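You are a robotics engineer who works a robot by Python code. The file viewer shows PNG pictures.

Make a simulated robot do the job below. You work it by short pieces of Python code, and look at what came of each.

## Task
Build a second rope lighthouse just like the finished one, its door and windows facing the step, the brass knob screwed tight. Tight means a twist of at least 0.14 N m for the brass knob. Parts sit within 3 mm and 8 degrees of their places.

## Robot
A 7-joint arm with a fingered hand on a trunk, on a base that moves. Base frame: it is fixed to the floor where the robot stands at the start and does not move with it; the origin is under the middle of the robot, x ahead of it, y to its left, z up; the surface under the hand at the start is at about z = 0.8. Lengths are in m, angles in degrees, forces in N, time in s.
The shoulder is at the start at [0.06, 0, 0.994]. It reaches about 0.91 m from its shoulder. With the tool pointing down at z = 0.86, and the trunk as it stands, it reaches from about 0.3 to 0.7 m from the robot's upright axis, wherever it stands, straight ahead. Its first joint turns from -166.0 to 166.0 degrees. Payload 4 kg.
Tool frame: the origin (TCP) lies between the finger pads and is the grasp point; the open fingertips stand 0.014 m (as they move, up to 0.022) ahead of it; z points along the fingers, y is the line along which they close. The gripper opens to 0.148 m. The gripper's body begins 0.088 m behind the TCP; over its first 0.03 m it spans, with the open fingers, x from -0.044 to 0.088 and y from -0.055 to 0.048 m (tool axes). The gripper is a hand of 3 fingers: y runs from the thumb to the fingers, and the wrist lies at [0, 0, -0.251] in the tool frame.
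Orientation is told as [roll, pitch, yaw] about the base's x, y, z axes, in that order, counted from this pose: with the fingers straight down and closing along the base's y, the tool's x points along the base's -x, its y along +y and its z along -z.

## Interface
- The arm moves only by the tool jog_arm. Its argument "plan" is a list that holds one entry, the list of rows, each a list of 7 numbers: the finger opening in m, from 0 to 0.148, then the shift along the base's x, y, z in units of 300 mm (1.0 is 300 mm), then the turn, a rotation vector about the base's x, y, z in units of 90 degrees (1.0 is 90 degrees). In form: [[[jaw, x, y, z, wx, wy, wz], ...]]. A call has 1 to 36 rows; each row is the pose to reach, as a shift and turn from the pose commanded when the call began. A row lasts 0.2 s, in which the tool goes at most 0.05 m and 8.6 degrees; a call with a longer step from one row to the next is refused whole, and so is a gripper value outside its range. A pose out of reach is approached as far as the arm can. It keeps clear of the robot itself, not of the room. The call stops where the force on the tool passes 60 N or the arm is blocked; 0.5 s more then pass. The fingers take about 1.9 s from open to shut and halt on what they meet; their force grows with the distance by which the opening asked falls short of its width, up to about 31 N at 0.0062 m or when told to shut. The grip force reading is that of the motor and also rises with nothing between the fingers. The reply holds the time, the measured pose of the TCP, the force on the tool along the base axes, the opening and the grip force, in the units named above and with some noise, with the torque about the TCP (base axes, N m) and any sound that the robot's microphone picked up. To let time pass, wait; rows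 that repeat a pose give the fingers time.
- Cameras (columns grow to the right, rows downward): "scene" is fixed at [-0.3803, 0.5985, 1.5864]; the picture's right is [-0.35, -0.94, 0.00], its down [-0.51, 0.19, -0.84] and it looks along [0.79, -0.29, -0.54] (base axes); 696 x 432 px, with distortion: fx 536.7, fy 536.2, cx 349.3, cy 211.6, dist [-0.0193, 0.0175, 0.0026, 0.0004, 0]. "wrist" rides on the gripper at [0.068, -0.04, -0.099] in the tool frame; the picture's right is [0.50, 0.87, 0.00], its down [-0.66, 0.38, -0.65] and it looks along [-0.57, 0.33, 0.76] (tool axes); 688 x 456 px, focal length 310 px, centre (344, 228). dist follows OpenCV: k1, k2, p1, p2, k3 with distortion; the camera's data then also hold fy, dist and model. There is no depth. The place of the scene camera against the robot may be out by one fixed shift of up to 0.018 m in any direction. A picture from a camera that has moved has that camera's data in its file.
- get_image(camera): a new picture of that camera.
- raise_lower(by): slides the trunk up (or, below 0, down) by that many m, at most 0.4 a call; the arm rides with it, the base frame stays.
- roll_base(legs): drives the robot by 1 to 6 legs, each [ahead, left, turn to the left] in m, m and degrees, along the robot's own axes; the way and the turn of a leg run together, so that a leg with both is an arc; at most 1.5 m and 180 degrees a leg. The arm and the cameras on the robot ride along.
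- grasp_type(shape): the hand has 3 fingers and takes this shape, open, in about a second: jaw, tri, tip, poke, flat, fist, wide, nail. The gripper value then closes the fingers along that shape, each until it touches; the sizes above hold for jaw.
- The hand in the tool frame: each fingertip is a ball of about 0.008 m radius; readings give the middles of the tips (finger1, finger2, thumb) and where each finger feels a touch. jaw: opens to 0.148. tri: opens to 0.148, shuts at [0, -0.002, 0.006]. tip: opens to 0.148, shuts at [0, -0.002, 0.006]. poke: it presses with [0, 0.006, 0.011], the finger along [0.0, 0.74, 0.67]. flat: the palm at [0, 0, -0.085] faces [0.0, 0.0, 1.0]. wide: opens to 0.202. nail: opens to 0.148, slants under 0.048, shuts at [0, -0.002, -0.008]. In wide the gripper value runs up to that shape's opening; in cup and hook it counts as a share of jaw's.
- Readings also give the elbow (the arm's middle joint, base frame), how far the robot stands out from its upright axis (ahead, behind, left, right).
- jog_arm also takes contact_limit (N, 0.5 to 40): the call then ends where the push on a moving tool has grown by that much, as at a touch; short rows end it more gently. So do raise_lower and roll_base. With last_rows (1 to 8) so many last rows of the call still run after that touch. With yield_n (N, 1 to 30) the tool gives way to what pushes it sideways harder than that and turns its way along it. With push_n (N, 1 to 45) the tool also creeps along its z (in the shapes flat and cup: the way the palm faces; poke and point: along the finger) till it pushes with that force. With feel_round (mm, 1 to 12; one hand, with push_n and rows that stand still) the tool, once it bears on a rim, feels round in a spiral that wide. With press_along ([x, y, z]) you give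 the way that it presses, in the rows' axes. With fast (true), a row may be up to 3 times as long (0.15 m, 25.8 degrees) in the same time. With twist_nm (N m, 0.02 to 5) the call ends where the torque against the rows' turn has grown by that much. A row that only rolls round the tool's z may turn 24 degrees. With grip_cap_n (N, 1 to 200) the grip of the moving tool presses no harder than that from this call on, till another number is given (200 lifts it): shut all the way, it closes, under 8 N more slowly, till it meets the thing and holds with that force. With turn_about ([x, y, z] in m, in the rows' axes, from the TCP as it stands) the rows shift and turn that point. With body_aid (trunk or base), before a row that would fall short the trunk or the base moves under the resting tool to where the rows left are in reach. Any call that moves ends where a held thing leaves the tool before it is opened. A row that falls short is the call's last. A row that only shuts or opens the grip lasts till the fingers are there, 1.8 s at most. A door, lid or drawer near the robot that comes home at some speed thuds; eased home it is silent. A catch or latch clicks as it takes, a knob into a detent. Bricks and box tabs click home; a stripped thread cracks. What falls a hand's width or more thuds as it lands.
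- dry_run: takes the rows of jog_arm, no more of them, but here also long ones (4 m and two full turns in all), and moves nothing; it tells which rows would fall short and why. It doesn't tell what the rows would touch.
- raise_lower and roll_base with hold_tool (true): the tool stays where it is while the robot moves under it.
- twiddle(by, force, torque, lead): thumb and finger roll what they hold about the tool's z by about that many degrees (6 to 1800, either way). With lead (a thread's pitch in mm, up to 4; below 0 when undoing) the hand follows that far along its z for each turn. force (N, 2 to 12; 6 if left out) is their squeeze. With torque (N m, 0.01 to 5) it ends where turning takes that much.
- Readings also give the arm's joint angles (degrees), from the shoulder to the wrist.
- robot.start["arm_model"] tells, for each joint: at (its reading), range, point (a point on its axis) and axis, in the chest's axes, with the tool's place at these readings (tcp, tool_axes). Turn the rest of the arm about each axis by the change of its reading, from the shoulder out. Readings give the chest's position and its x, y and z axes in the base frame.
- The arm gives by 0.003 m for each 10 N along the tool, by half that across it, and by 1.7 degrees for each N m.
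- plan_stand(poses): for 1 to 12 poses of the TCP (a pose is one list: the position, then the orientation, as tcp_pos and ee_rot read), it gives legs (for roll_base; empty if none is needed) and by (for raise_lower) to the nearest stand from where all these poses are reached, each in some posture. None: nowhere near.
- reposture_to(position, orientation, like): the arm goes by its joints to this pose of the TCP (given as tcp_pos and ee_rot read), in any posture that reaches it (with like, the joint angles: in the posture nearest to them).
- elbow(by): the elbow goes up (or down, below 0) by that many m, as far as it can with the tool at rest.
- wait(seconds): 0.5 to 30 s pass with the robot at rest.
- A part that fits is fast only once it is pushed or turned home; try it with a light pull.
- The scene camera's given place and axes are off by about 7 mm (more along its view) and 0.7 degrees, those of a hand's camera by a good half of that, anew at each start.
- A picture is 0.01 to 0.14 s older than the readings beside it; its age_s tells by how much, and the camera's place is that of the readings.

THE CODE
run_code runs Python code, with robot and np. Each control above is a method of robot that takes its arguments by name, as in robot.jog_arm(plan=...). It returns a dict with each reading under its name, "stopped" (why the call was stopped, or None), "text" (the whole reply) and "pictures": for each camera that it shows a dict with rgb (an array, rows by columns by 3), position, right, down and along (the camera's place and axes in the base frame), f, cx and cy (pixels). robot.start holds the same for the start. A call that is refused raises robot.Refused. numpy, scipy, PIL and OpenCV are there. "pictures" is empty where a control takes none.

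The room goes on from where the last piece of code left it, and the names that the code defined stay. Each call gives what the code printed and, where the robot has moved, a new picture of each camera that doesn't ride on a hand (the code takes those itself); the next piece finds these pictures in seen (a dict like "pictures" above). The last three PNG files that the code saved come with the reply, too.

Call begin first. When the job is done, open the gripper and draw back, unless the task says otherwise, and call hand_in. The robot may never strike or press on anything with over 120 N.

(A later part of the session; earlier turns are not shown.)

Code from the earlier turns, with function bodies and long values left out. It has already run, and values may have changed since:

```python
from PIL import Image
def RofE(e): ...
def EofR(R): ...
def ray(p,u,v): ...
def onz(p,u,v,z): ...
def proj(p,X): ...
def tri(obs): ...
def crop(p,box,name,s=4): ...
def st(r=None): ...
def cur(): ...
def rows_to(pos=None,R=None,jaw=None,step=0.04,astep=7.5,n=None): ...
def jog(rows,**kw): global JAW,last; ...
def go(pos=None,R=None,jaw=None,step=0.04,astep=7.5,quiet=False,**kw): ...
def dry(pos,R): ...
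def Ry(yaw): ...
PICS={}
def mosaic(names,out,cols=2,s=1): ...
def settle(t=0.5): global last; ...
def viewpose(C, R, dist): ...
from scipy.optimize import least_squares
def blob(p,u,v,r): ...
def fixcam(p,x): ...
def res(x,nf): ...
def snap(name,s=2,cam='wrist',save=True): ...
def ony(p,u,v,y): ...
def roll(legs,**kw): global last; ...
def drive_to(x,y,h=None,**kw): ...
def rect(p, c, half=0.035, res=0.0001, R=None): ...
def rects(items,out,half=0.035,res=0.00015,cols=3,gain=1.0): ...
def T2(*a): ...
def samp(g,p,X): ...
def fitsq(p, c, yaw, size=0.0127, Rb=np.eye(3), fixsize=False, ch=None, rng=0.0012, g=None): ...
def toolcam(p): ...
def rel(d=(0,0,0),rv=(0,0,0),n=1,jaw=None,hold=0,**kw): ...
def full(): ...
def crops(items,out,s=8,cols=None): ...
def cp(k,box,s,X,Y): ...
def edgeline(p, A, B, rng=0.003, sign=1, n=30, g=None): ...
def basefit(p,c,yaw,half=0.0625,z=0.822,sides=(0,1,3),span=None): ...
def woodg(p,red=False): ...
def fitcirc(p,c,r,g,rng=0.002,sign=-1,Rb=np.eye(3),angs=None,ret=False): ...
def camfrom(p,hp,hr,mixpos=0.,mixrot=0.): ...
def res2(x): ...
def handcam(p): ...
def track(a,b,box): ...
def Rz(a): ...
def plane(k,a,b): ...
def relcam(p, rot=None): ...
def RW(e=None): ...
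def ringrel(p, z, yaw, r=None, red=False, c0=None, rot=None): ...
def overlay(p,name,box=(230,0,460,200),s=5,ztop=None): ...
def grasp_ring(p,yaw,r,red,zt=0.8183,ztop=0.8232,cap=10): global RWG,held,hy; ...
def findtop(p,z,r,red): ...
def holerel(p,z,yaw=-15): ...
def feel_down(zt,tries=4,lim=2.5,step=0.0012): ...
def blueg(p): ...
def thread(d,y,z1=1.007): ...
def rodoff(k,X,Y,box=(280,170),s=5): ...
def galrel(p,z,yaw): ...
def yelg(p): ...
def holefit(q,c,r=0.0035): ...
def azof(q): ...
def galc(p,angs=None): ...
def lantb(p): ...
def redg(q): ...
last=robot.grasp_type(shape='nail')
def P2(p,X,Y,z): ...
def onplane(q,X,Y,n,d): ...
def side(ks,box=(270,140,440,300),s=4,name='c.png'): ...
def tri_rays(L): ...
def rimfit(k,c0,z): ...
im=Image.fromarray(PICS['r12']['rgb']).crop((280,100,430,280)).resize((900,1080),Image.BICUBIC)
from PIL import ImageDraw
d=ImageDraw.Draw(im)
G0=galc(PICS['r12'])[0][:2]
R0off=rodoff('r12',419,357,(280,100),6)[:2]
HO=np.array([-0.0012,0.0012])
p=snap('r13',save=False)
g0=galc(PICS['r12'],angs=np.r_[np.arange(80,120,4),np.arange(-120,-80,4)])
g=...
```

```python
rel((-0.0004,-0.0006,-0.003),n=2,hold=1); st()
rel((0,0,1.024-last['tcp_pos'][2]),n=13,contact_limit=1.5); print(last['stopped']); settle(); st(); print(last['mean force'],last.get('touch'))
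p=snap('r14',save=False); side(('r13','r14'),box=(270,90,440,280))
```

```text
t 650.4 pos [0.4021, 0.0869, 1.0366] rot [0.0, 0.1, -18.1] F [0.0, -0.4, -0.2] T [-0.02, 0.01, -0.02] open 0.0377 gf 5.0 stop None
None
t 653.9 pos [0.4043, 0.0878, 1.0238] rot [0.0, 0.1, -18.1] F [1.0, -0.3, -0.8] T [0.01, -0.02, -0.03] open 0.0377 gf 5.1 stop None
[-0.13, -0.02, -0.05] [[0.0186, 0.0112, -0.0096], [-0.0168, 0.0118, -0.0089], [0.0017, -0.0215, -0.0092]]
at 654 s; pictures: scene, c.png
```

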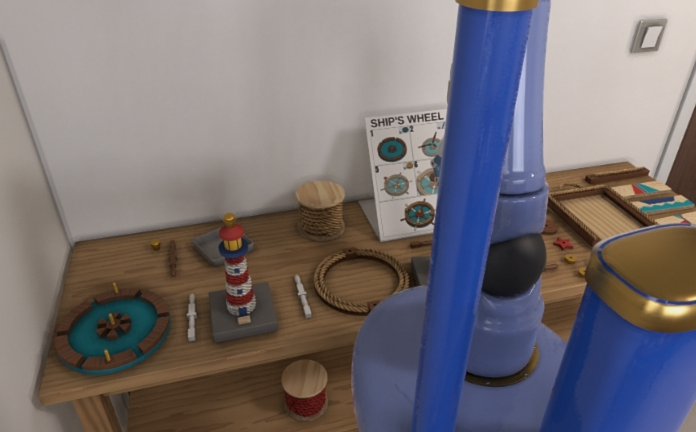

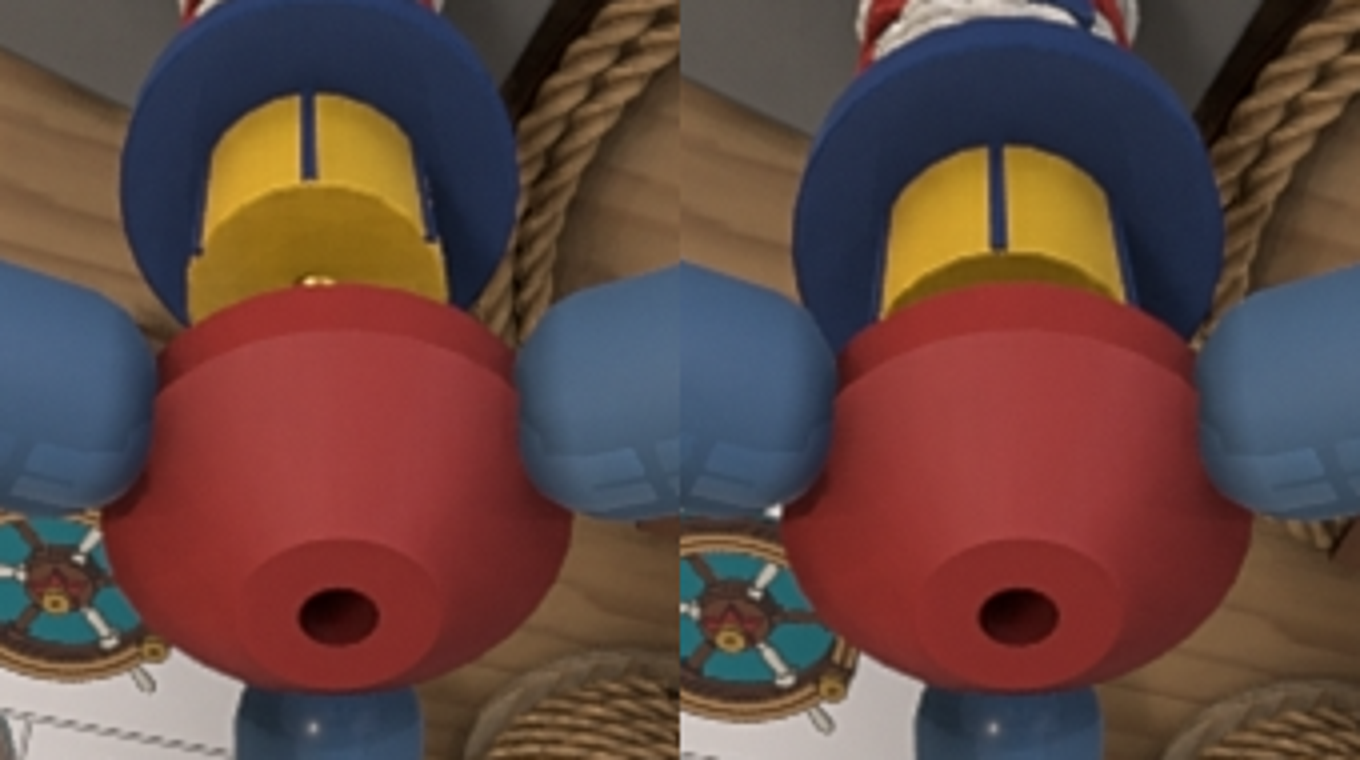

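```python
rel((0,0,1.000-last['tcp_pos'][2]),n=20,contact_limit=1.5); print(last['stopped']); settle(); st(); print(last['mean force'],last.get('touch'))
p=snap('r15',save=False); side(('r14','r15'),box=(270,110,440,300))
```

```text
stopped in row 18: the force on the tool changed by as much as was asked; the commanded pose now lies on the row's line, as far along as the tool got
t 658.6 pos [0.4045, 0.0881, 1.0043] rot [0.0, 0.1, -18.1] F [-0.3, -0.7, 1.4] T [0.03, 0.01, -0.01] open 0.0376 gf 5.1 stop None
[-0.05, 0.12, 1.4] [[0.0181, 0.0121, -0.008], [-0.0172, 0.0113, -0.008], [0.0026, -0.0201, -0.0071]]
at 659 s; pictures: scene, c.png
```

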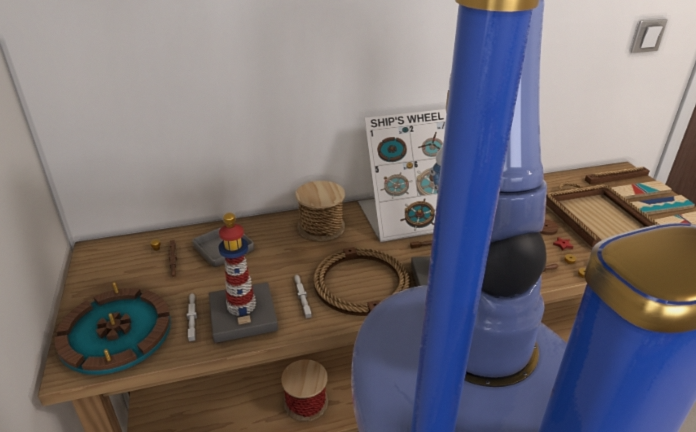

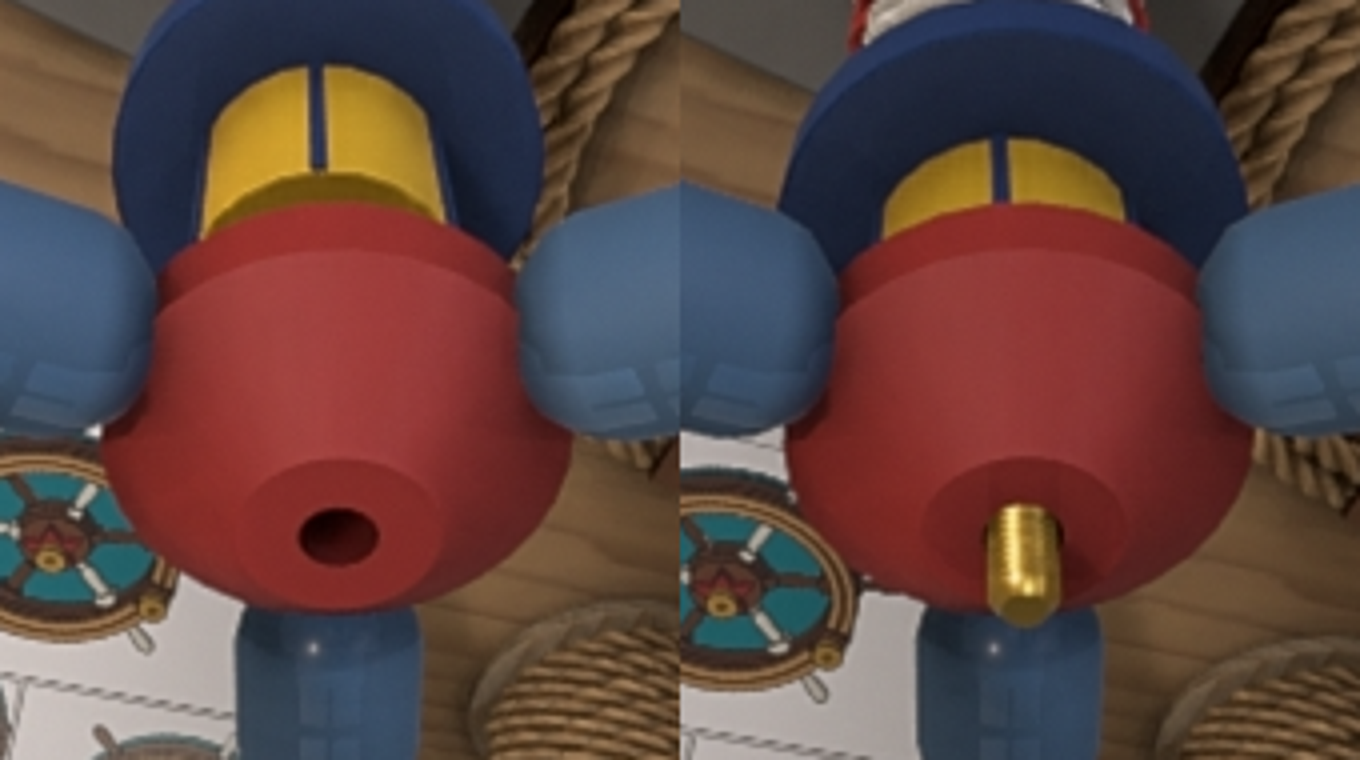

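```python
rel((0,0,0),n=1,jaw=0.06,hold=2); st()
rel((0,0,0.03),n=4,hold=0); snap('r16',save=False)
rel((0,0,0.045),n=3,hold=1); settle(); st()
p=snap('r17'); side(('r16','r17'),box=(270,60,440,260))
```

```text
t 660.5 pos [0.4046, 0.0881, 1.0041] rot [0.0, 0.1, -18.1] F [-0.4, 0.3, 0.3] T [0.01, 0.01, 0.03] open 0.0597 gf 0.0 stop None
t 663.2 pos [0.4023, 0.0866, 1.0819] rot [-0.1, 0.0, -18.1] F [0.5, -0.1, -0.1] T [-0.01, 0.01, 0.02] open 0.0597 gf 0.2 stop None
at 663 s; pictures: scene, r17.png, c.png
```

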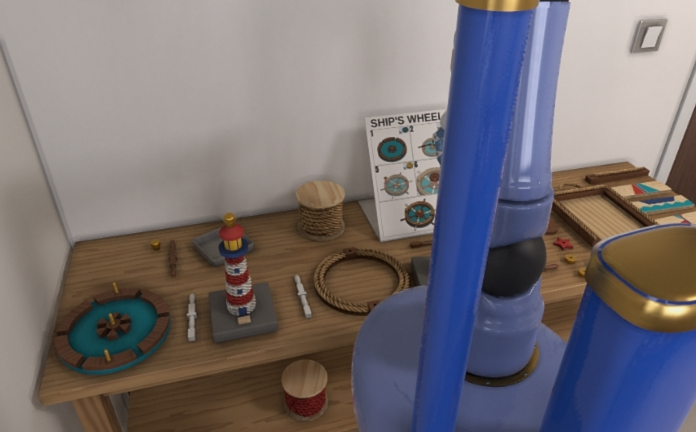

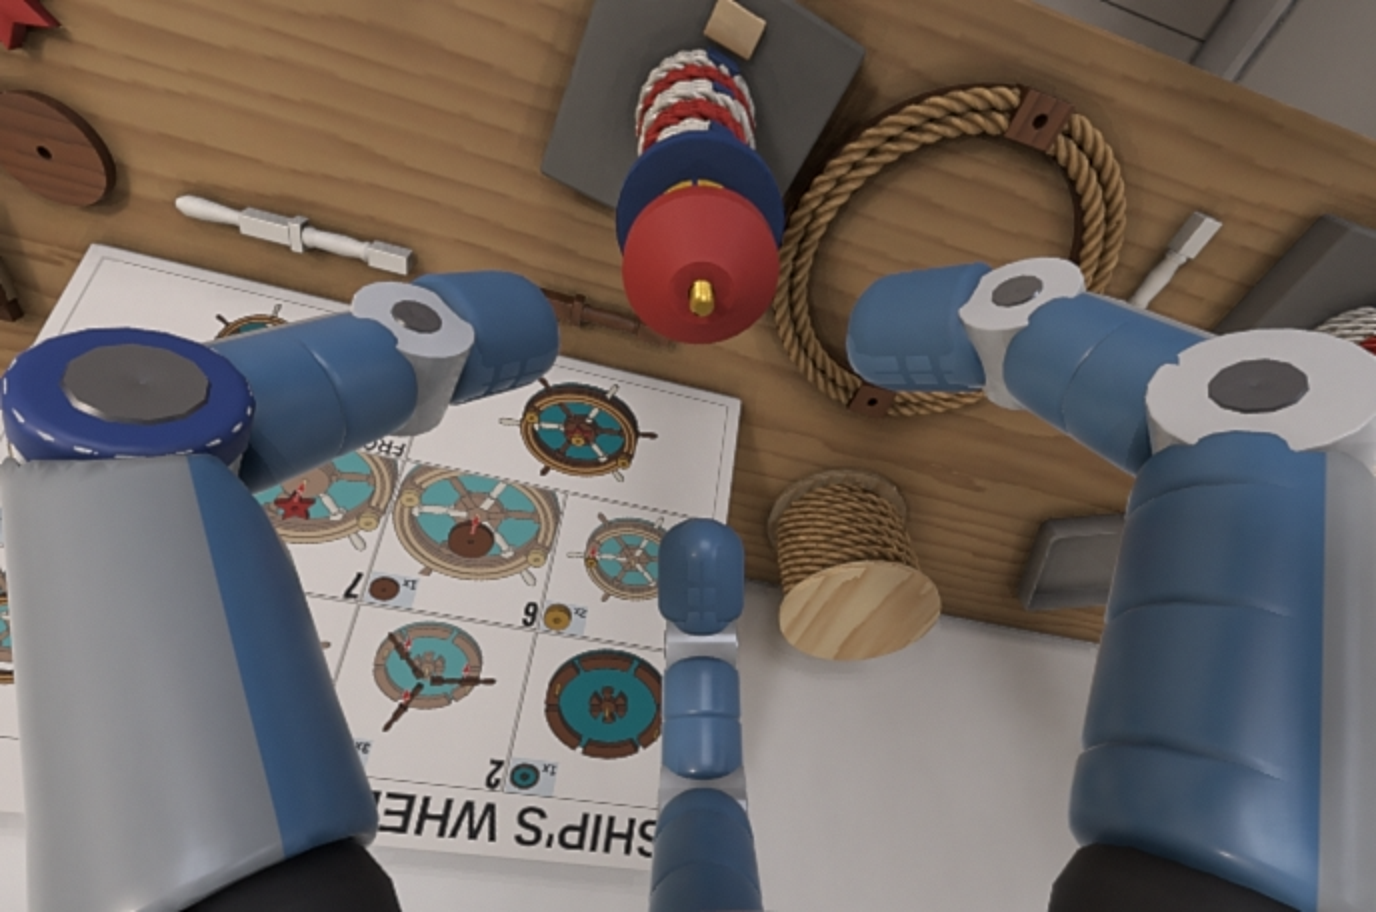

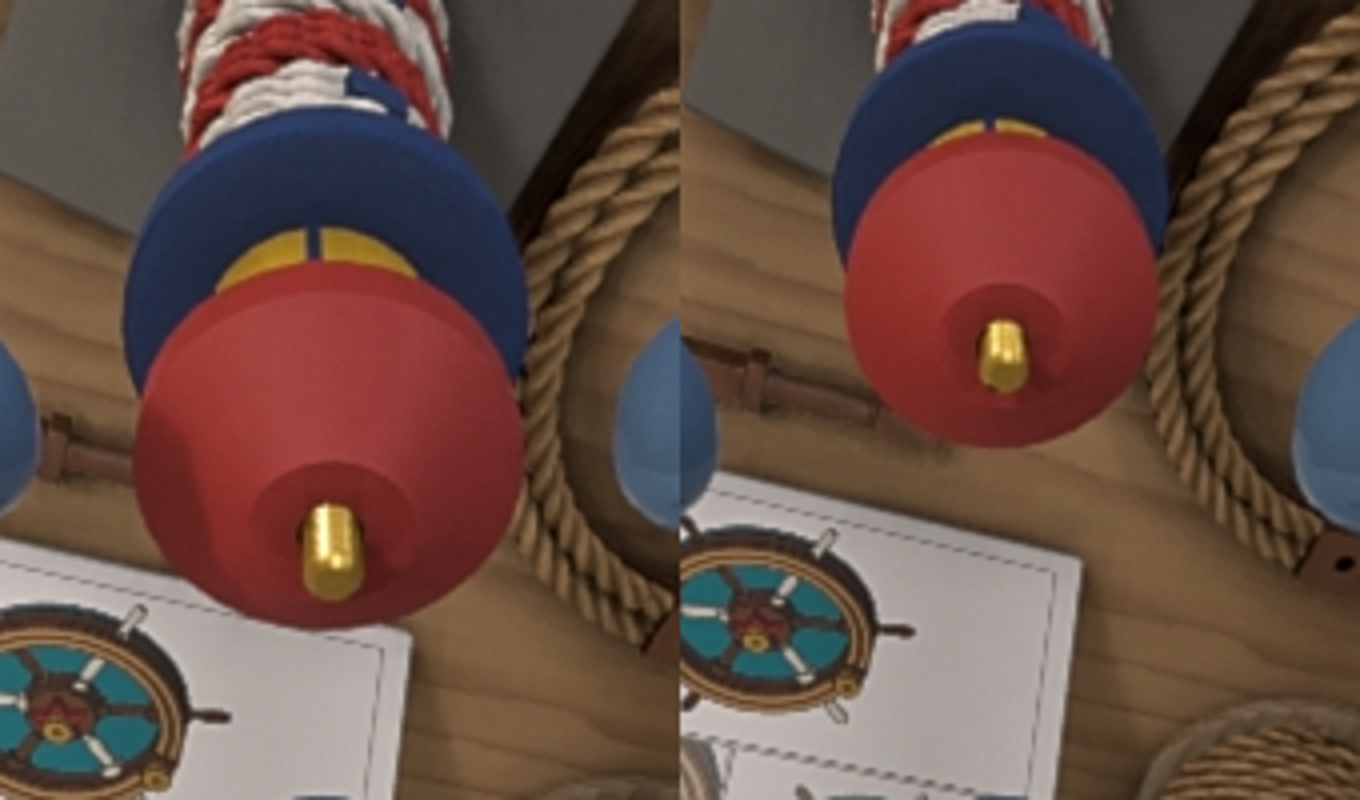

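```python
go((0.4022,0.0892,1.19),Ry(-18),step=0.04)
go((0.42,0.20,1.19),Ry(0),step=0.04)
print(last['stands out'],last['elbow'])
drive_to(0.09,0.30); st(); print(last['robot x, y, heading'])
drive_to(last['robot x, y, heading'][0],last['robot x, y, heading'][1],25); st(); print(last['robot x, y, heading'])
```

```text
t 664.3 pos [0.4036, 0.0906, 1.1888] rot [0.4, -0.3, -17.7] F [0.0, 0.0, -0.4] T [-0.02, 0.02, 0.01] open 0.0597 gf 0.1 stop None
t 665.3 pos [0.4187, 0.2, 1.1908] rot [-0.3, 0.2, 0.0] F [0.3, -0.9, 0.1] T [-0.01, 0.01, -0.03] open 0.0597 gf 0.1 stop None
[0.471, 0.312, 0.331, 0.318] [0.0985, 0.217, 1.4884]
t 666.9 pos [0.4872, 0.2843, 1.1895] rot [-0.1, 0.4, 0.0] F [0.0, -0.9, -0.7] T [0.01, -0.03, 0.02] open 0.0597 gf 0.1 stop None
base [0.0884, 0.3021, 0.3] [-0.584, 0.006]
t 666.9 pos [0.4872, 0.2843, 1.1895] rot [-0.1, 0.4, 0.0] F [0.0, -0.9, -0.7] T [0.01, -0.03, 0.02] open 0.0597 gf 0.1 stop None
[0.0884, 0.3021, 0.3]
t 668.5 pos [0.4578, 0.4542, 1.1904] rot [-0.1, 0.3, 24.9] F [0.3, 0.2, -0.4] T [0.04, 0.03, -0.01] open 0.0597 gf 0.1 stop None
base [0.0905, 0.3028, 25.0] [-0.584, 0.006]
t 668.5 pos [0.4578, 0.4542, 1.1904] rot [-0.1, 0.3, 24.9] F [0.3, 0.2, -0.4] T [0.04, 0.03, -0.01] open 0.0597 gf 0.1 stop None
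[0.0905, 0.3028, 25.0]
at 668 s; pictures: scene
```

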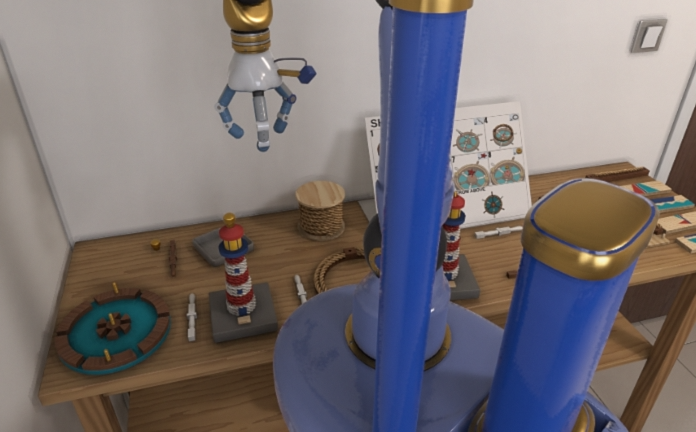

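```python
drive_to(0.13,0.42); drive_to(0.143,0.475); print(last['robot x, y, heading'],last['joint angles'])
for y in (0,30,60,90): 
    print(y); print(dry((0.747,0.677,0.822),Ry(y)))
```

```text
t 670.0 pos [0.4956, 0.5735, 1.1898] rot [-0.1, 0.3, 24.9] F [0.0, 0.1, 1.1] T [0.01, -0.01, 0.01] open 0.0597 gf 0.0 stop None
base [0.1251, 0.4175, 25.2] [-0.584, 0.006]
t 671.4 pos [0.5127, 0.6283, 1.1894] rot [0.0, 0.3, 24.9] F [0.0, -0.7, -0.3] T [-0.01, 0.0, 0.04] open 0.0597 gf 0.0 stop None
base [0.148, 0.4768, 24.9] [-0.584, 0.006]
[0.148, 0.4768, 24.9] [-9.3, -3.4, -11.9, 107.9, -0.8, 75.7, -92.1]
0
every row is in reach
fingertips at the last pose, as now bent (base frame): [[0.714, 0.697, 0.823], [0.78, 0.697, 0.823], [0.747, 0.64, 0.824]]
{'stopped': None, 'text': 'every row is in reach\nfingertips at the last pose, as now bent (base frame): [[0.714, 0.697, 0.823], [0.78, 0.697, 0.823], [0.747, 0.64, 0.824]]', 'every row is in reach': '', 'fingertips at the last pose, as now bent (base frame)': [[0.714, 0.697, 0.823], [0.78, 0.697, 0.823], [0.747, 0.64, 0.824]], 'pictures': {}}
30
every row is in reach
fingertips at the last pose, as now bent (base frame): [[0.709, 0.678, 0.823], [0.766, 0.711, 0.823], [0.766, 0.645, 0.824]]
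{'stopped': None, 'text': 'every row is in reach\nfingertips at the last pose, as now bent (base frame): [[0.709, 0.678, 0.823], [0.766, 0.711, 0.823], [0.766, 0.645, 0.824]]', 'every row is in reach': '', 'fingertips at the last pose, as now bent (base frame)': [[0.709, 0.678, 0.823], [0.766, 0.711, 0.823], [0.766, 0.645, 0.824]], 'pictures': {}}
60
every row is in reach
fingertips at the last pose, as now bent (base frame): [[0.714, 0.658, 0.823], [0.747, 0.716, 0.823], [0.78, 0.659, 0.824]]
{'stopped': None, 'text': 'every row is in reach\nfingertips at the last pose, as now bent (base frame): [[0.714, 0.658, 0.823], [0.747, 0.716, 0.823], [0.78, 0.659, 0.824]]', 'every row is in reach': '', 'fingertips at the last pose, as now bent (base frame)': [[0.714, 0.658, 0.823], [0.747, 0.716, 0.823], [0.78, 0.659, 0.824]], 'pictures': {}}
90
every row is in reach
fingertips at the last pose, as now bent (base frame): [[0.728, 0.645, 0.823], [0.728, 0.711, 0.823], [0.785, 0.678, 0.824]]
{'stopped': None, 'text': 'every row is in reach\nfingertips at the last pose, as now bent (base frame): [[0.728, 0.645, 0.823], [0.728, 0.711, 0.823], [0.785, 0.678, 0.824]]', 'every row is in reach': '', 'fingertips at the last pose, as now bent (base frame)': [[0.728, 0.645, 0.823], [0.728, 0.711, 0.823], [0.785, 0.678, 0.824]], 'pictures': {}}
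at 671 s; pictures: scene
```

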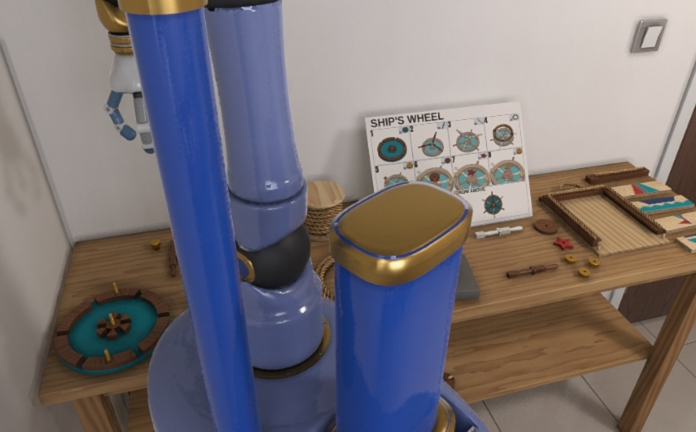

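```python
last=robot.grasp_type(shape='tip'); JAW=0.148; st()
rel((0,0,0),n=1,jaw=0.042,hold=1); print(last['fingertips'])
go((0.66,0.67,1.12),Ry(55),step=0.04)
go((0.72,0.677,0.96),Ry(55),step=0.03)
go((0.735,0.677,0.89),Ry(55),step=0.02); settle(); st(); print(last['joint angles'],last['elbow'])
p=snap('k0')
```

```text
t 672.2 pos [0.5127, 0.6285, 1.1893] rot [-0.1, 0.3, 24.9] F [0.0, -0.3, -0.1] T [0.03, 0.01, 0.0] open 0.1392 gf 0.0 stop None
[[0.0239, 0.0137, 0.0054], [-0.0255, 0.0134, 0.0057], [0.0, -0.0297, 0.0061]]
t 676.7 pos [0.6603, 0.6704, 1.1209] rot [0.2, 0.0, 54.8] F [0.3, 0.3, -0.3] T [0.02, 0.01, -0.04] open 0.0409 gf 0.0 stop None
t 678.4 pos [0.721, 0.6772, 0.9595] rot [-0.1, 0.1, 55.1] F [0.3, -0.6, 0.2] T [0.02, 0.01, 0.04] open 0.0409 gf 0.1 stop None
t 679.7 pos [0.7334, 0.6769, 0.8906] rot [-0.1, 0.1, 55.1] F [0.7, 0.0, -0.2] T [-0.03, -0.05, 0.01] open 0.0409 gf 0.1 stop None
t 680.2 pos [0.7333, 0.677, 0.8903] rot [-0.2, 0.1, 55.1] F [0.5, 0.1, -0.9] T [-0.01, 0.02, 0.03] open 0.0409 gf 0.0 stop None
[2.5, 53.2, -7.5, 77.1, 7.6, 50.0, -131.9] [0.4705, 0.6091, 1.3233]
at 680 s; pictures: scene, k0.png
```

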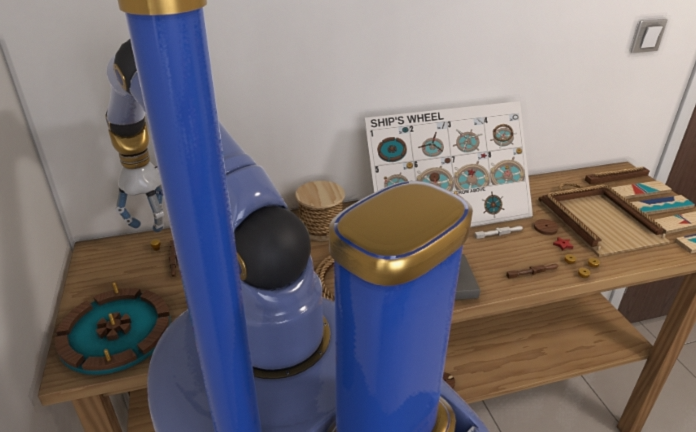

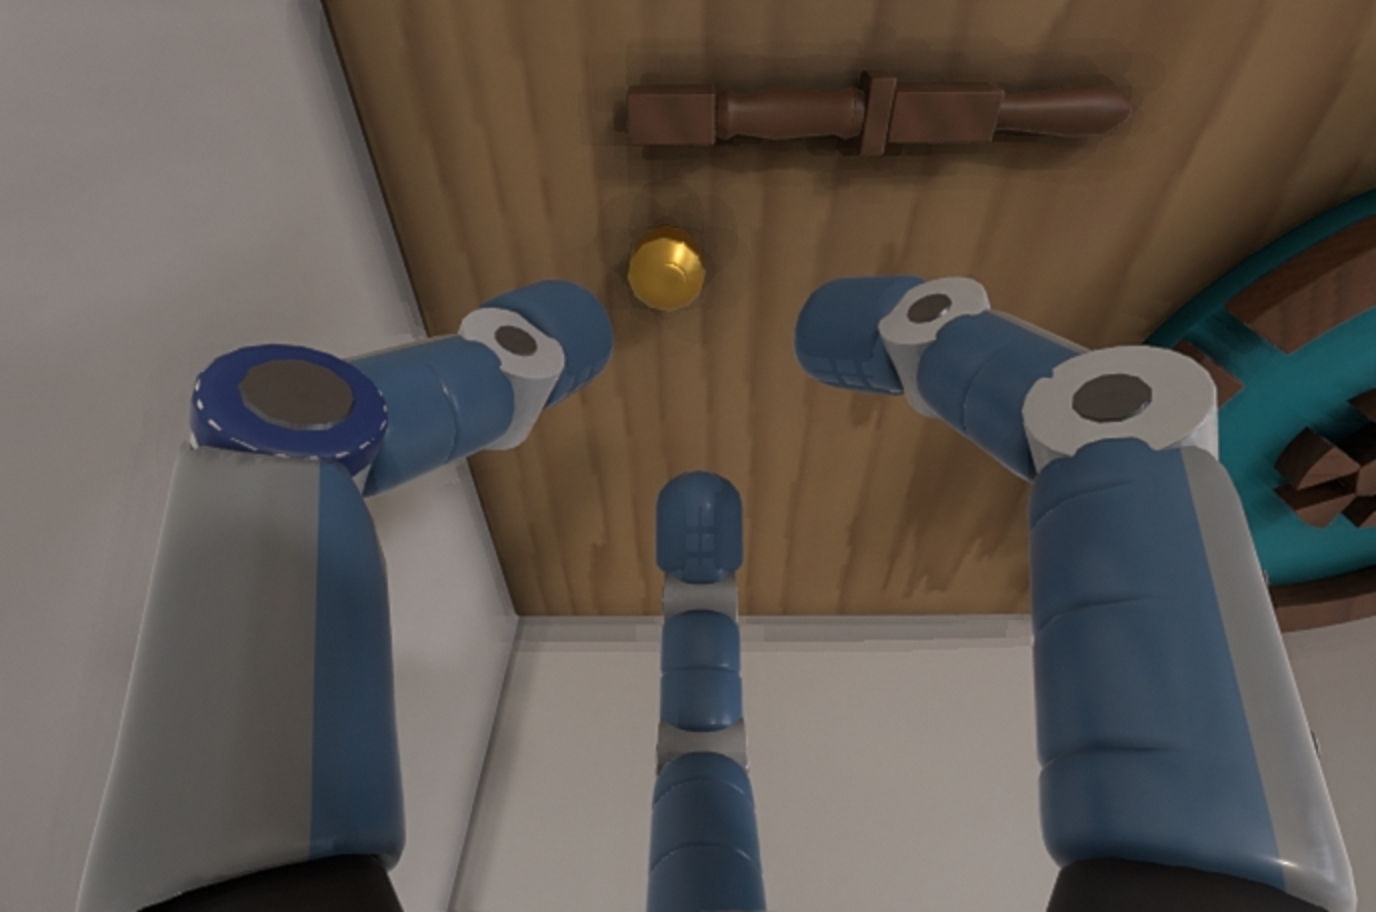

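```python
print(P2(p,667,270,0.815),P2(p,677,276,0.826),'wall',P2(p,320,0,0.8),P2(p,517,615,0.8),'spoke',P2(p,630,143,0.81),P2(p,1000,135,0.81))
go((0.743,0.672,0.85),Ry(55),step=0.01); settle(); snap('k1',save=False)
go((0.743,0.650,0.85),Ry(55),step=0.01); settle(); snap('k2',save=False); st()
ims=[]
for k in ('k0','k1','k2'):
    u,v=proj(PICS[k],np.array([[0.743,0.68,0.813]]))[0]; u,v=int(u),int(v); print(k,u-40,v-40)
    ims.append(PICS[k]['rgb'][v-40:v+40,u-40:u+40])
a=np.concatenate(ims,1); Image.fromarray(a).resize((a.shape[1]*7,a.shape[0]*7),Image.BICUBIC).save('c.png')
```

```text
[0.7414 0.6757 0.815 ] [0.7381 0.6728 0.826 ] wall [0.8188 0.6068 0.8   ] [0.8383 0.8573 0.8   ] spoke [0.7476 0.6425 0.81  ] [0.6518 0.649  0.81  ]
t 681.7 pos [0.7425, 0.6716, 0.85] rot [0.1, -0.2, 55.2] F [0.2, -1.1, -0.3] T [-0.05, 0.01, -0.04] open 0.0409 gf 0.1 stop None
t 683.1 pos [0.7436, 0.6507, 0.8497] rot [-0.1, 0.1, 54.7] F [0.8, 0.5, 0.7] T [-0.01, 0.01, 0.01] open 0.0409 gf 0.0 stop None
t 683.6 pos [0.7436, 0.6508, 0.8497] rot [-0.1, 0.1, 54.7] F [0.4, -0.2, -0.5] T [0.01, 0.01, -0.03] open 0.0409 gf 0.1 stop None
k0 291 100
k1 309 141
k2 314 178
at 684 s; pictures: scene, c.png
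```

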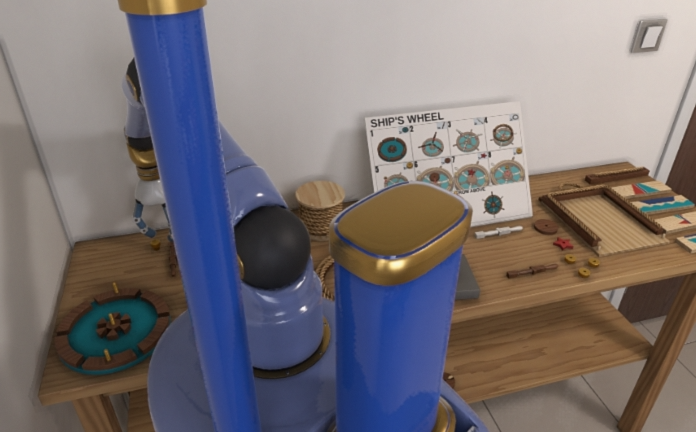

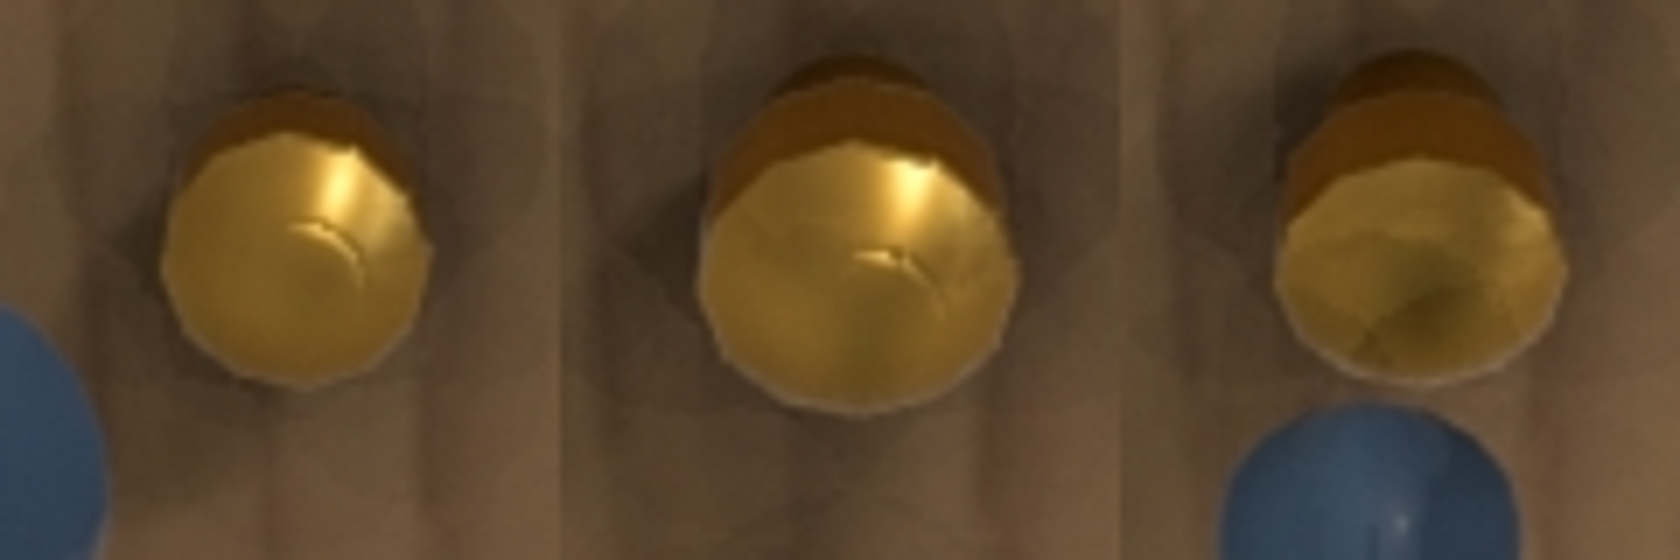

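```python
org={'k0':(291,100),'k1':(309,141),'k2':(314,178)}
def rk(k,X,Y): return ray(PICS[k],org[k][0]+X/7-.5,org[k][1]+Y/7-.5)
obs={'k0':[(163,262),(430,255),(290,132),(300,385)],'k1':[(140,275),(458,272),(293,143),(300,412)],'k2':[(157,270),(445,270),(300,160),(300,383)]}
def res(x):
    r=[]
    for k,L in obs.items():
        for X,Y in L:
            o,d=rk(k,X,Y); P=o+d*(x[2]-o[2])/d[2]; r.append(np.hypot(*(P[:2]-x[:2]))-x[3])
    return r
x=least_squares(res,[0.742,0.675,0.82,0.01],x_scale=1e-3); print(x.x,np.round(x.fun,4)); KC=x.x[:2]
def zat(k,X,Y,r):
    o,d=rk(k,X,Y); zs=np.linspace(0.79,0.84,501); P=o+np.outer((zs-o[2])/d[2],d); dd=np.hypot(*(P[:,:2]-KC).T)-r; i=np.where(np.diff(np.sign(dd)))[0]; return zs[i]
print('band low',zat('k1',293,80,x.x[3]),zat('k2',295,92,x.x[3]))
for k,X,Y in (('k1',292,56),('k2',293,48)):
    o,d=rk(k,X,Y); P=o+d*(0.8-o[2])/d[2]; print('collar r',np.hypot(*(P[:2]-KC)))
print('top',zat('k0',305,226,0.005),zat('k1',310,255,0.005), tri_rays([rk('k0',303,280),rk('k1',300,315)]))
```

```text
[0.74173193 0.67722608 0.81603903 0.01090741] [ 0.      0.0002  0.0005 -0.0004  0.0002 -0.0003 -0.001   0.0008 -0.0001
  0.0002  0.0003 -0.0006]
band low [0.8093] [0.8066]
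collar r 0.00797783309836763
collar r 0.010556681742115246
top [0.796  0.8189] [0.8058 0.8218] [0.7411986  0.67405908 0.82575324]
at 684 s; pictures: none, as the robot has not moved
```

```python
for k,col,low in (('k1',[(292,56),(225,85),(360,82)],(293,80)),('k2',[(293,48),(218,98),(375,100)],(295,92))):
    P=np.array([(lambda o,d:o+d*(0.8-o[2])/d[2])(*rk(k,X,Y)) for X,Y in col])[:,:2]
    c=least_squares(lambda x:np.linalg.norm(P-x[:2],axis=1)-x[2],[0.742,0.677,0.007],x_scale=1e-3).x; print(k,'collar',c)
    for z in (0.816,0.818,0.82,0.822):
        Q=np.array([(lambda o,d:o+d*(z-o[2])/d[2])(*rk(k,X,Y)) for X,Y in obs[k]])[:,:2]
        b=least_squares(lambda x:np.linalg.norm(Q-x[:2],axis=1)-x[2],[0.742,0.677,0.01],x_scale=1e-3).x
        KC=b[:2]; print('  ',z,np.round(b,4),'band low',zat(k,*low,b[2]))
print([k for k in PICS])
```

```text
k1 collar [0.74199845 0.67581855 0.00658213]
   0.816 [0.742  0.6781 0.0108] band low [0.8073]
   0.818 [0.742  0.6769 0.0107] band low [0.8095]
   0.82 [0.7419 0.6756 0.0105] band low [0.8116]
   0.822 [0.7419 0.6743 0.0103] band low [0.8138]
k2 collar [0.74118906 0.67319703 0.00650236]
   0.816 [0.7416 0.6768 0.0109] band low [0.8072]
   0.818 [0.7415 0.6752 0.0107] band low [0.8093]
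   0.82 [0.7415 0.6736 0.0105] band low [0.8115]
   0.822 [0.7414 0.672  0.0104] band low [0.8136]
['s1', 's2', 'c0', 'c1', 'c2', 'c3', 'c4', 'c5', 'p0', 'p1', 'p2', 'sc', 'f0', 'f1', 'f2', 'f3', 'f4', 'f5', 'f6', 'g0', 'g1', 'h0', 'h1', 'h2', 'i0', 'i1', 'i2', 'i3', 'i4', 'i5', 'j0', 'j1', 'j2', 't', 't0', 't1', 'k0', 'k1', 'k2', 'k3', 'k4', 'm0', 'm1', 'n0', 'sc2', 'n1', 'n2', 'n3', 'n4', 'o0', 'o1', 'o2', 'o3', 'o4', 'o5', 'o6', 'o7', 'q0', 'q1', 'g_a', 'g_b', 'g_c', 'r0', 'r1', 'r2', 'r3', 'u0', 'u1', 'u2', 'u3', 'u4', 'u5', 'v0', 'v1', 'v2', 'v3', 'w0', 'w1', 'w2', 'w3', 'w4', 'w5', 'w6', 'w7', 'w8', 'w9', 'x0', 'x1', 'x2', 'x3', 'x4', 'y0', 'y1', 'y2', 'z0', 't2', 't3', 'z1', 'z2', 'a0', 'a1', 'a2', 'b0', 'b1', 'b2', 'b3', 'b4', 'd0', 'd1', 'd2', 'd3', 'd4', 'e0', 'e1', 'e2', 'e3', 'h5', 'r4', 'n60', 'n52', 'n47', 'n43', 'n38', 'n20', 'n50', 'r5', 'r6', 'r7', 'r8', 'r9', 'r10', 'r11', 'r12', 'r13', 'r14', 'r15', 'r16', 'r17']
at 684 s; pictures: none, as the robot has not moved
```

```python
go((0.7417,0.675,0.848),Ry(55),step=0.01)
go((0.7417,0.675,0.822),Ry(55),step=0.004,contact_limit=2.5); settle(); st(); print(last['fingertips'])
p=snap('k3',save=False)
def brassg(q):
    a=q['rgb'].astype(float); return (a[...,0]+a[...,1]-2.6*a[...,2])/(a.sum(-1)+30)*300
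q=relcam(p); T=np.array(p['state']['tcp_pos']); az=azof(q)
print(fitcirc(q,np.array([0,0,0.82-T[2]]),0.0105,brassg(q),rng=0.003,angs=np.arange(az-85,az+86,5)))
print(fitcirc(q,np.array([0,0,0.8-T[2]]),0.0065,brassg(q),rng=0.002,angs=np.arange(az+130,az+231,5)))
crop(p,(270,130,440,290),'c.png',6)
```

```text
t 684.6 pos [0.7422, 0.6736, 0.8489] rot [0.1, -0.4, 55.1] F [0.1, -0.6, 0.8] T [-0.02, -0.03, -0.01] open 0.0409 gf 0.1 stop None
t 686.5 pos [0.7414, 0.6762, 0.8202] rot [0.0, 0.3, 55.1] F [0.5, -0.7, 0.1] T [0.04, 0.01, 0.04] open 0.0409 gf 0.0 stop None
t 687.0 pos [0.7417, 0.6763, 0.8199] rot [0.0, 0.3, 55.1] F [1.3, -0.1, 0.2] T [0.01, -0.02, 0.01] open 0.0409 gf 0.1 stop None
[[0.0247, 0.0148, 0.006], [-0.0255, 0.0134, 0.0057], [0.0, -0.0297, 0.0061]]
(array([2.72749905e-04, 5.38016035e-04, 1.00000000e-04]), np.float64(0.009011873553788224), 0.0004951146197572728)
(array([ 0.00016218, -0.0013216 , -0.0199    ]), np.float64(0.006905145026522424), 5.0632027643018434e-05)
at 687 s; pictures: scene, c.png
```

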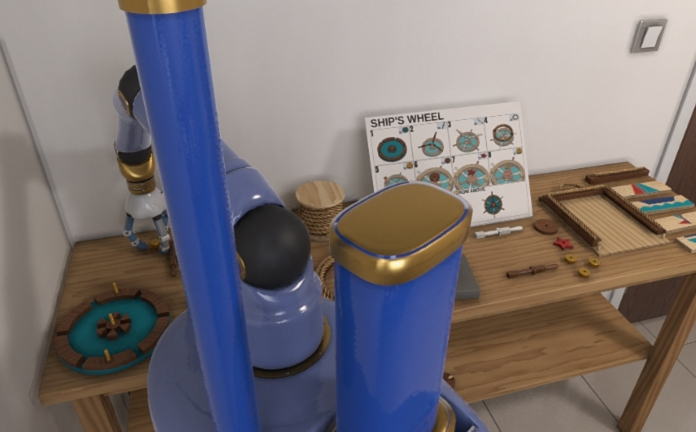

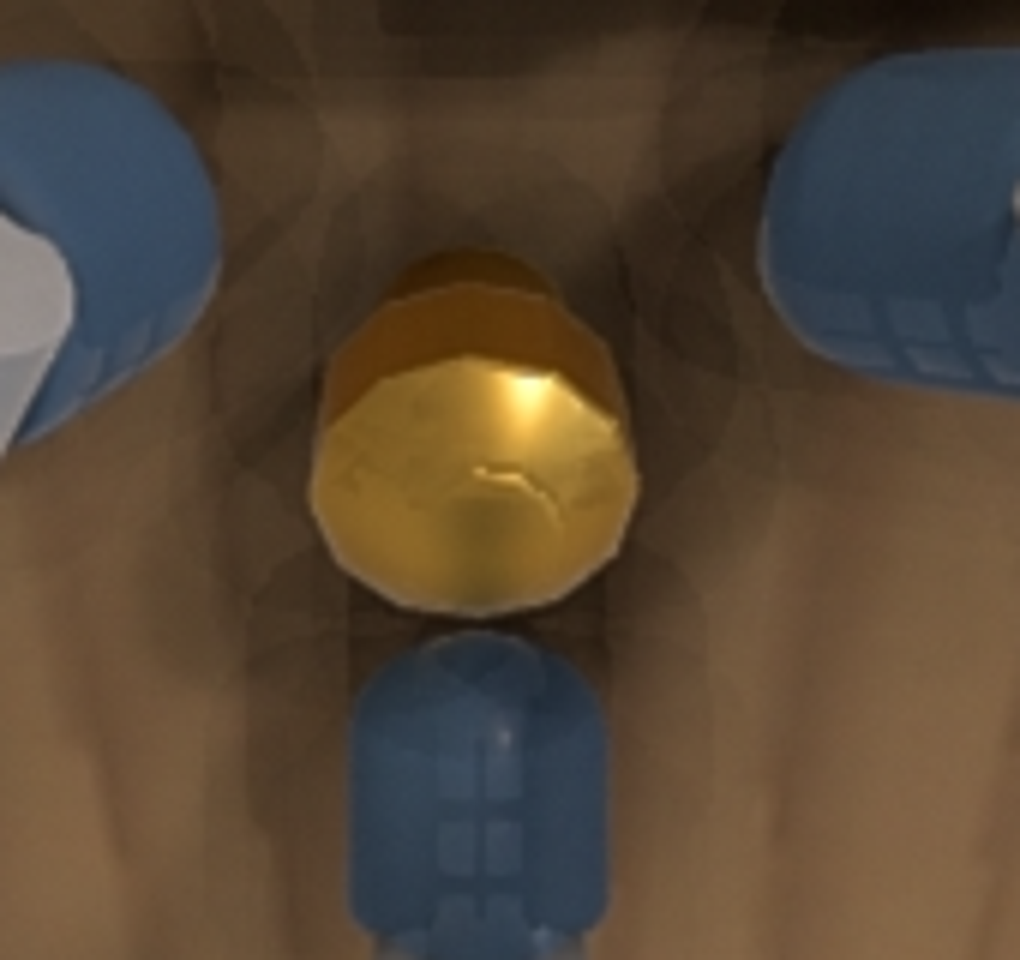

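```python
def bandfit(k,pts,org,s,z):
    q=relcam(PICS[k]); Q=np.array([onz(q,org[0]+X/s-.5,org[1]+Y/s-.5,z) for X,Y in pts])[:,:2]
    return least_squares(lambda x:np.linalg.norm(Q-x[:2],axis=1)-x[2],[0,0,0.01],x_scale=1e-3).x
print(bandfit('k3',[(310,488),(638,480),(468,356),(478,616)],(270,130),6,0.0))
rel((0.0003,-0.0005,0.0018),rv=(0,0,15),n=3,hold=1); settle(); st()
rel((0,0,0),n=1,jaw=0.029,hold=1); settle(); snap('k4',save=False); st()
side(('k3','k4'),box=(280,140,430,270))
```

```text
[ 0.00013161 -0.00176652  0.01060203]
t 688.6 pos [0.7406, 0.6761, 0.8232] rot [0.0, 0.2, 70.0] F [0.7, -1.0, 0.5] T [0.0, 0.03, 0.0] open 0.0409 gf 0.0 stop None
t 690.2 pos [0.7406, 0.6761, 0.8232] rot [0.0, 0.2, 70.0] F [0.4, -0.6, -0.4] T [0.0, -0.01, 0.02] open 0.0288 gf 0.1 stop None
at 690 s; pictures: scene, c.png
```

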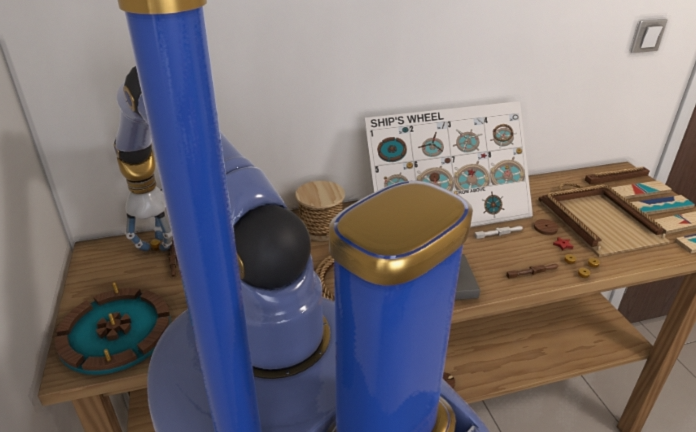

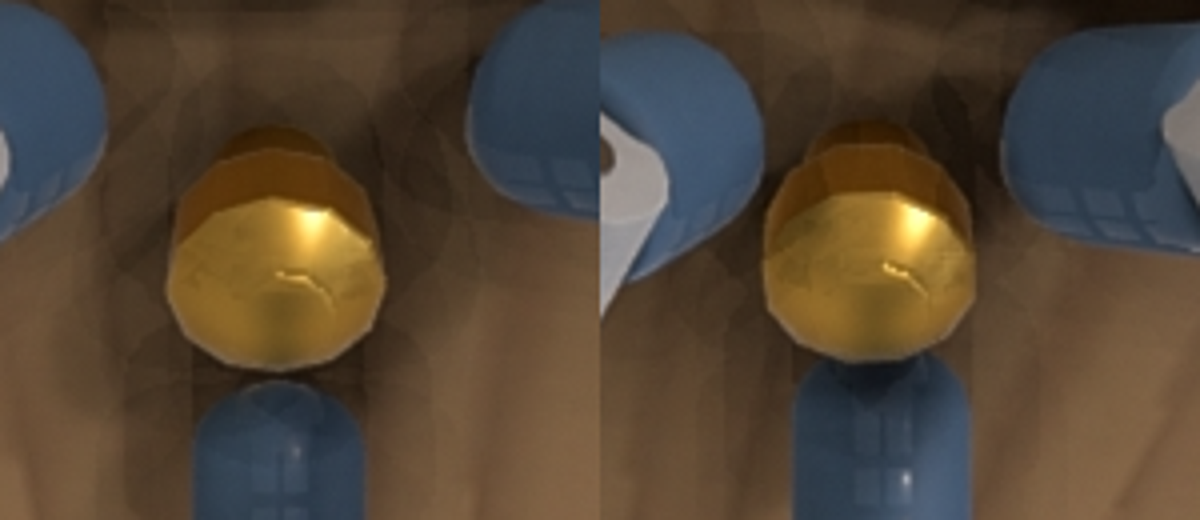

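```python
rel((0.0012,0.0001,-0.0006),n=1,hold=2); settle(); st(); snap('k5',save=False)
side(('k4','k5'),box=(280,140,430,270))
```

```text
t 691.6 pos [0.7432, 0.6753, 0.8216] rot [0.0, 0.2, 70.0] F [-0.6, 0.3, 0.3] T [-0.02, -0.03, 0.03] open 0.0288 gf 0.0 stop None
at 692 s; pictures: scene, c.png
```

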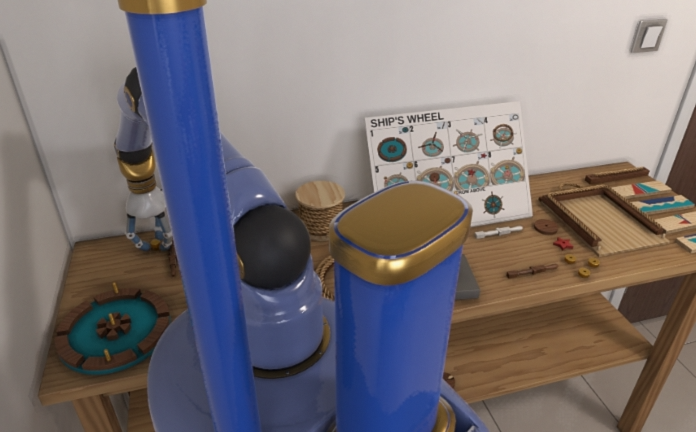

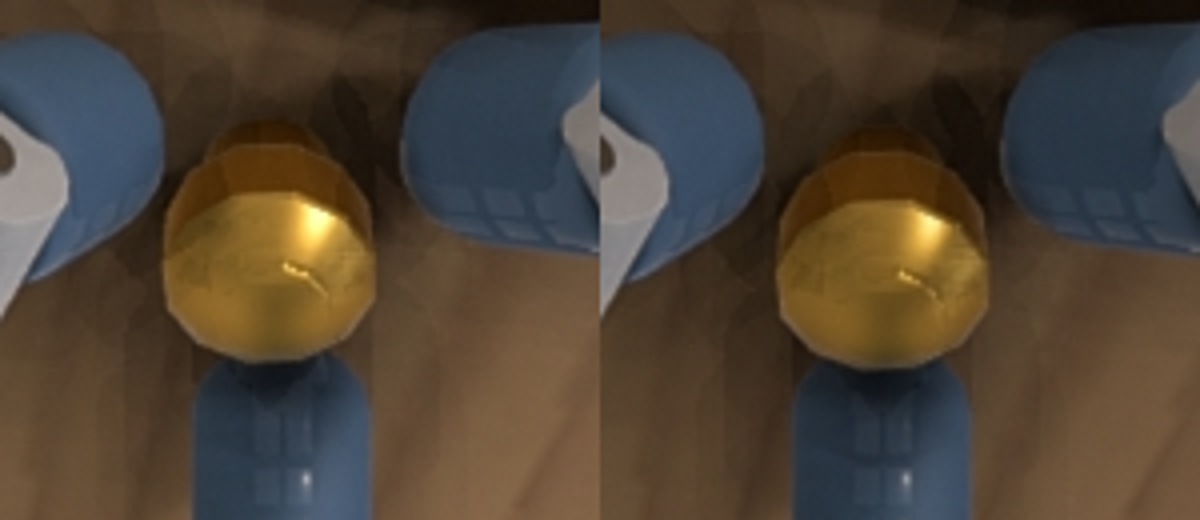

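```python
rel((0,0,0),n=1,jaw=0.0,hold=6,grip_cap_n=6); settle(); st(); print(last['fingertips'],last.get('touch')); snap('k6',save=False)
side(('k5','k6'),box=(300,150,400,250),s=7)
```

```text
t 694.3 pos [0.7433, 0.6754, 0.8215] rot [0.0, 0.2, 70.0] F [0.3, 0.2, -1.1] T [0.03, 0.01, 0.02] open 0.0195 gf 4.5 stop None
[[0.0146, 0.0075, 0.0049], [-0.0156, 0.0096, 0.006], [-0.0008, -0.017, 0.0051]] [[0.0083, 0.0049, 0.0055], [-0.0105, 0.0059, 0.0059], [-0.0015, -0.011, 0.0052]]
at 694 s; pictures: scene, c.png
```

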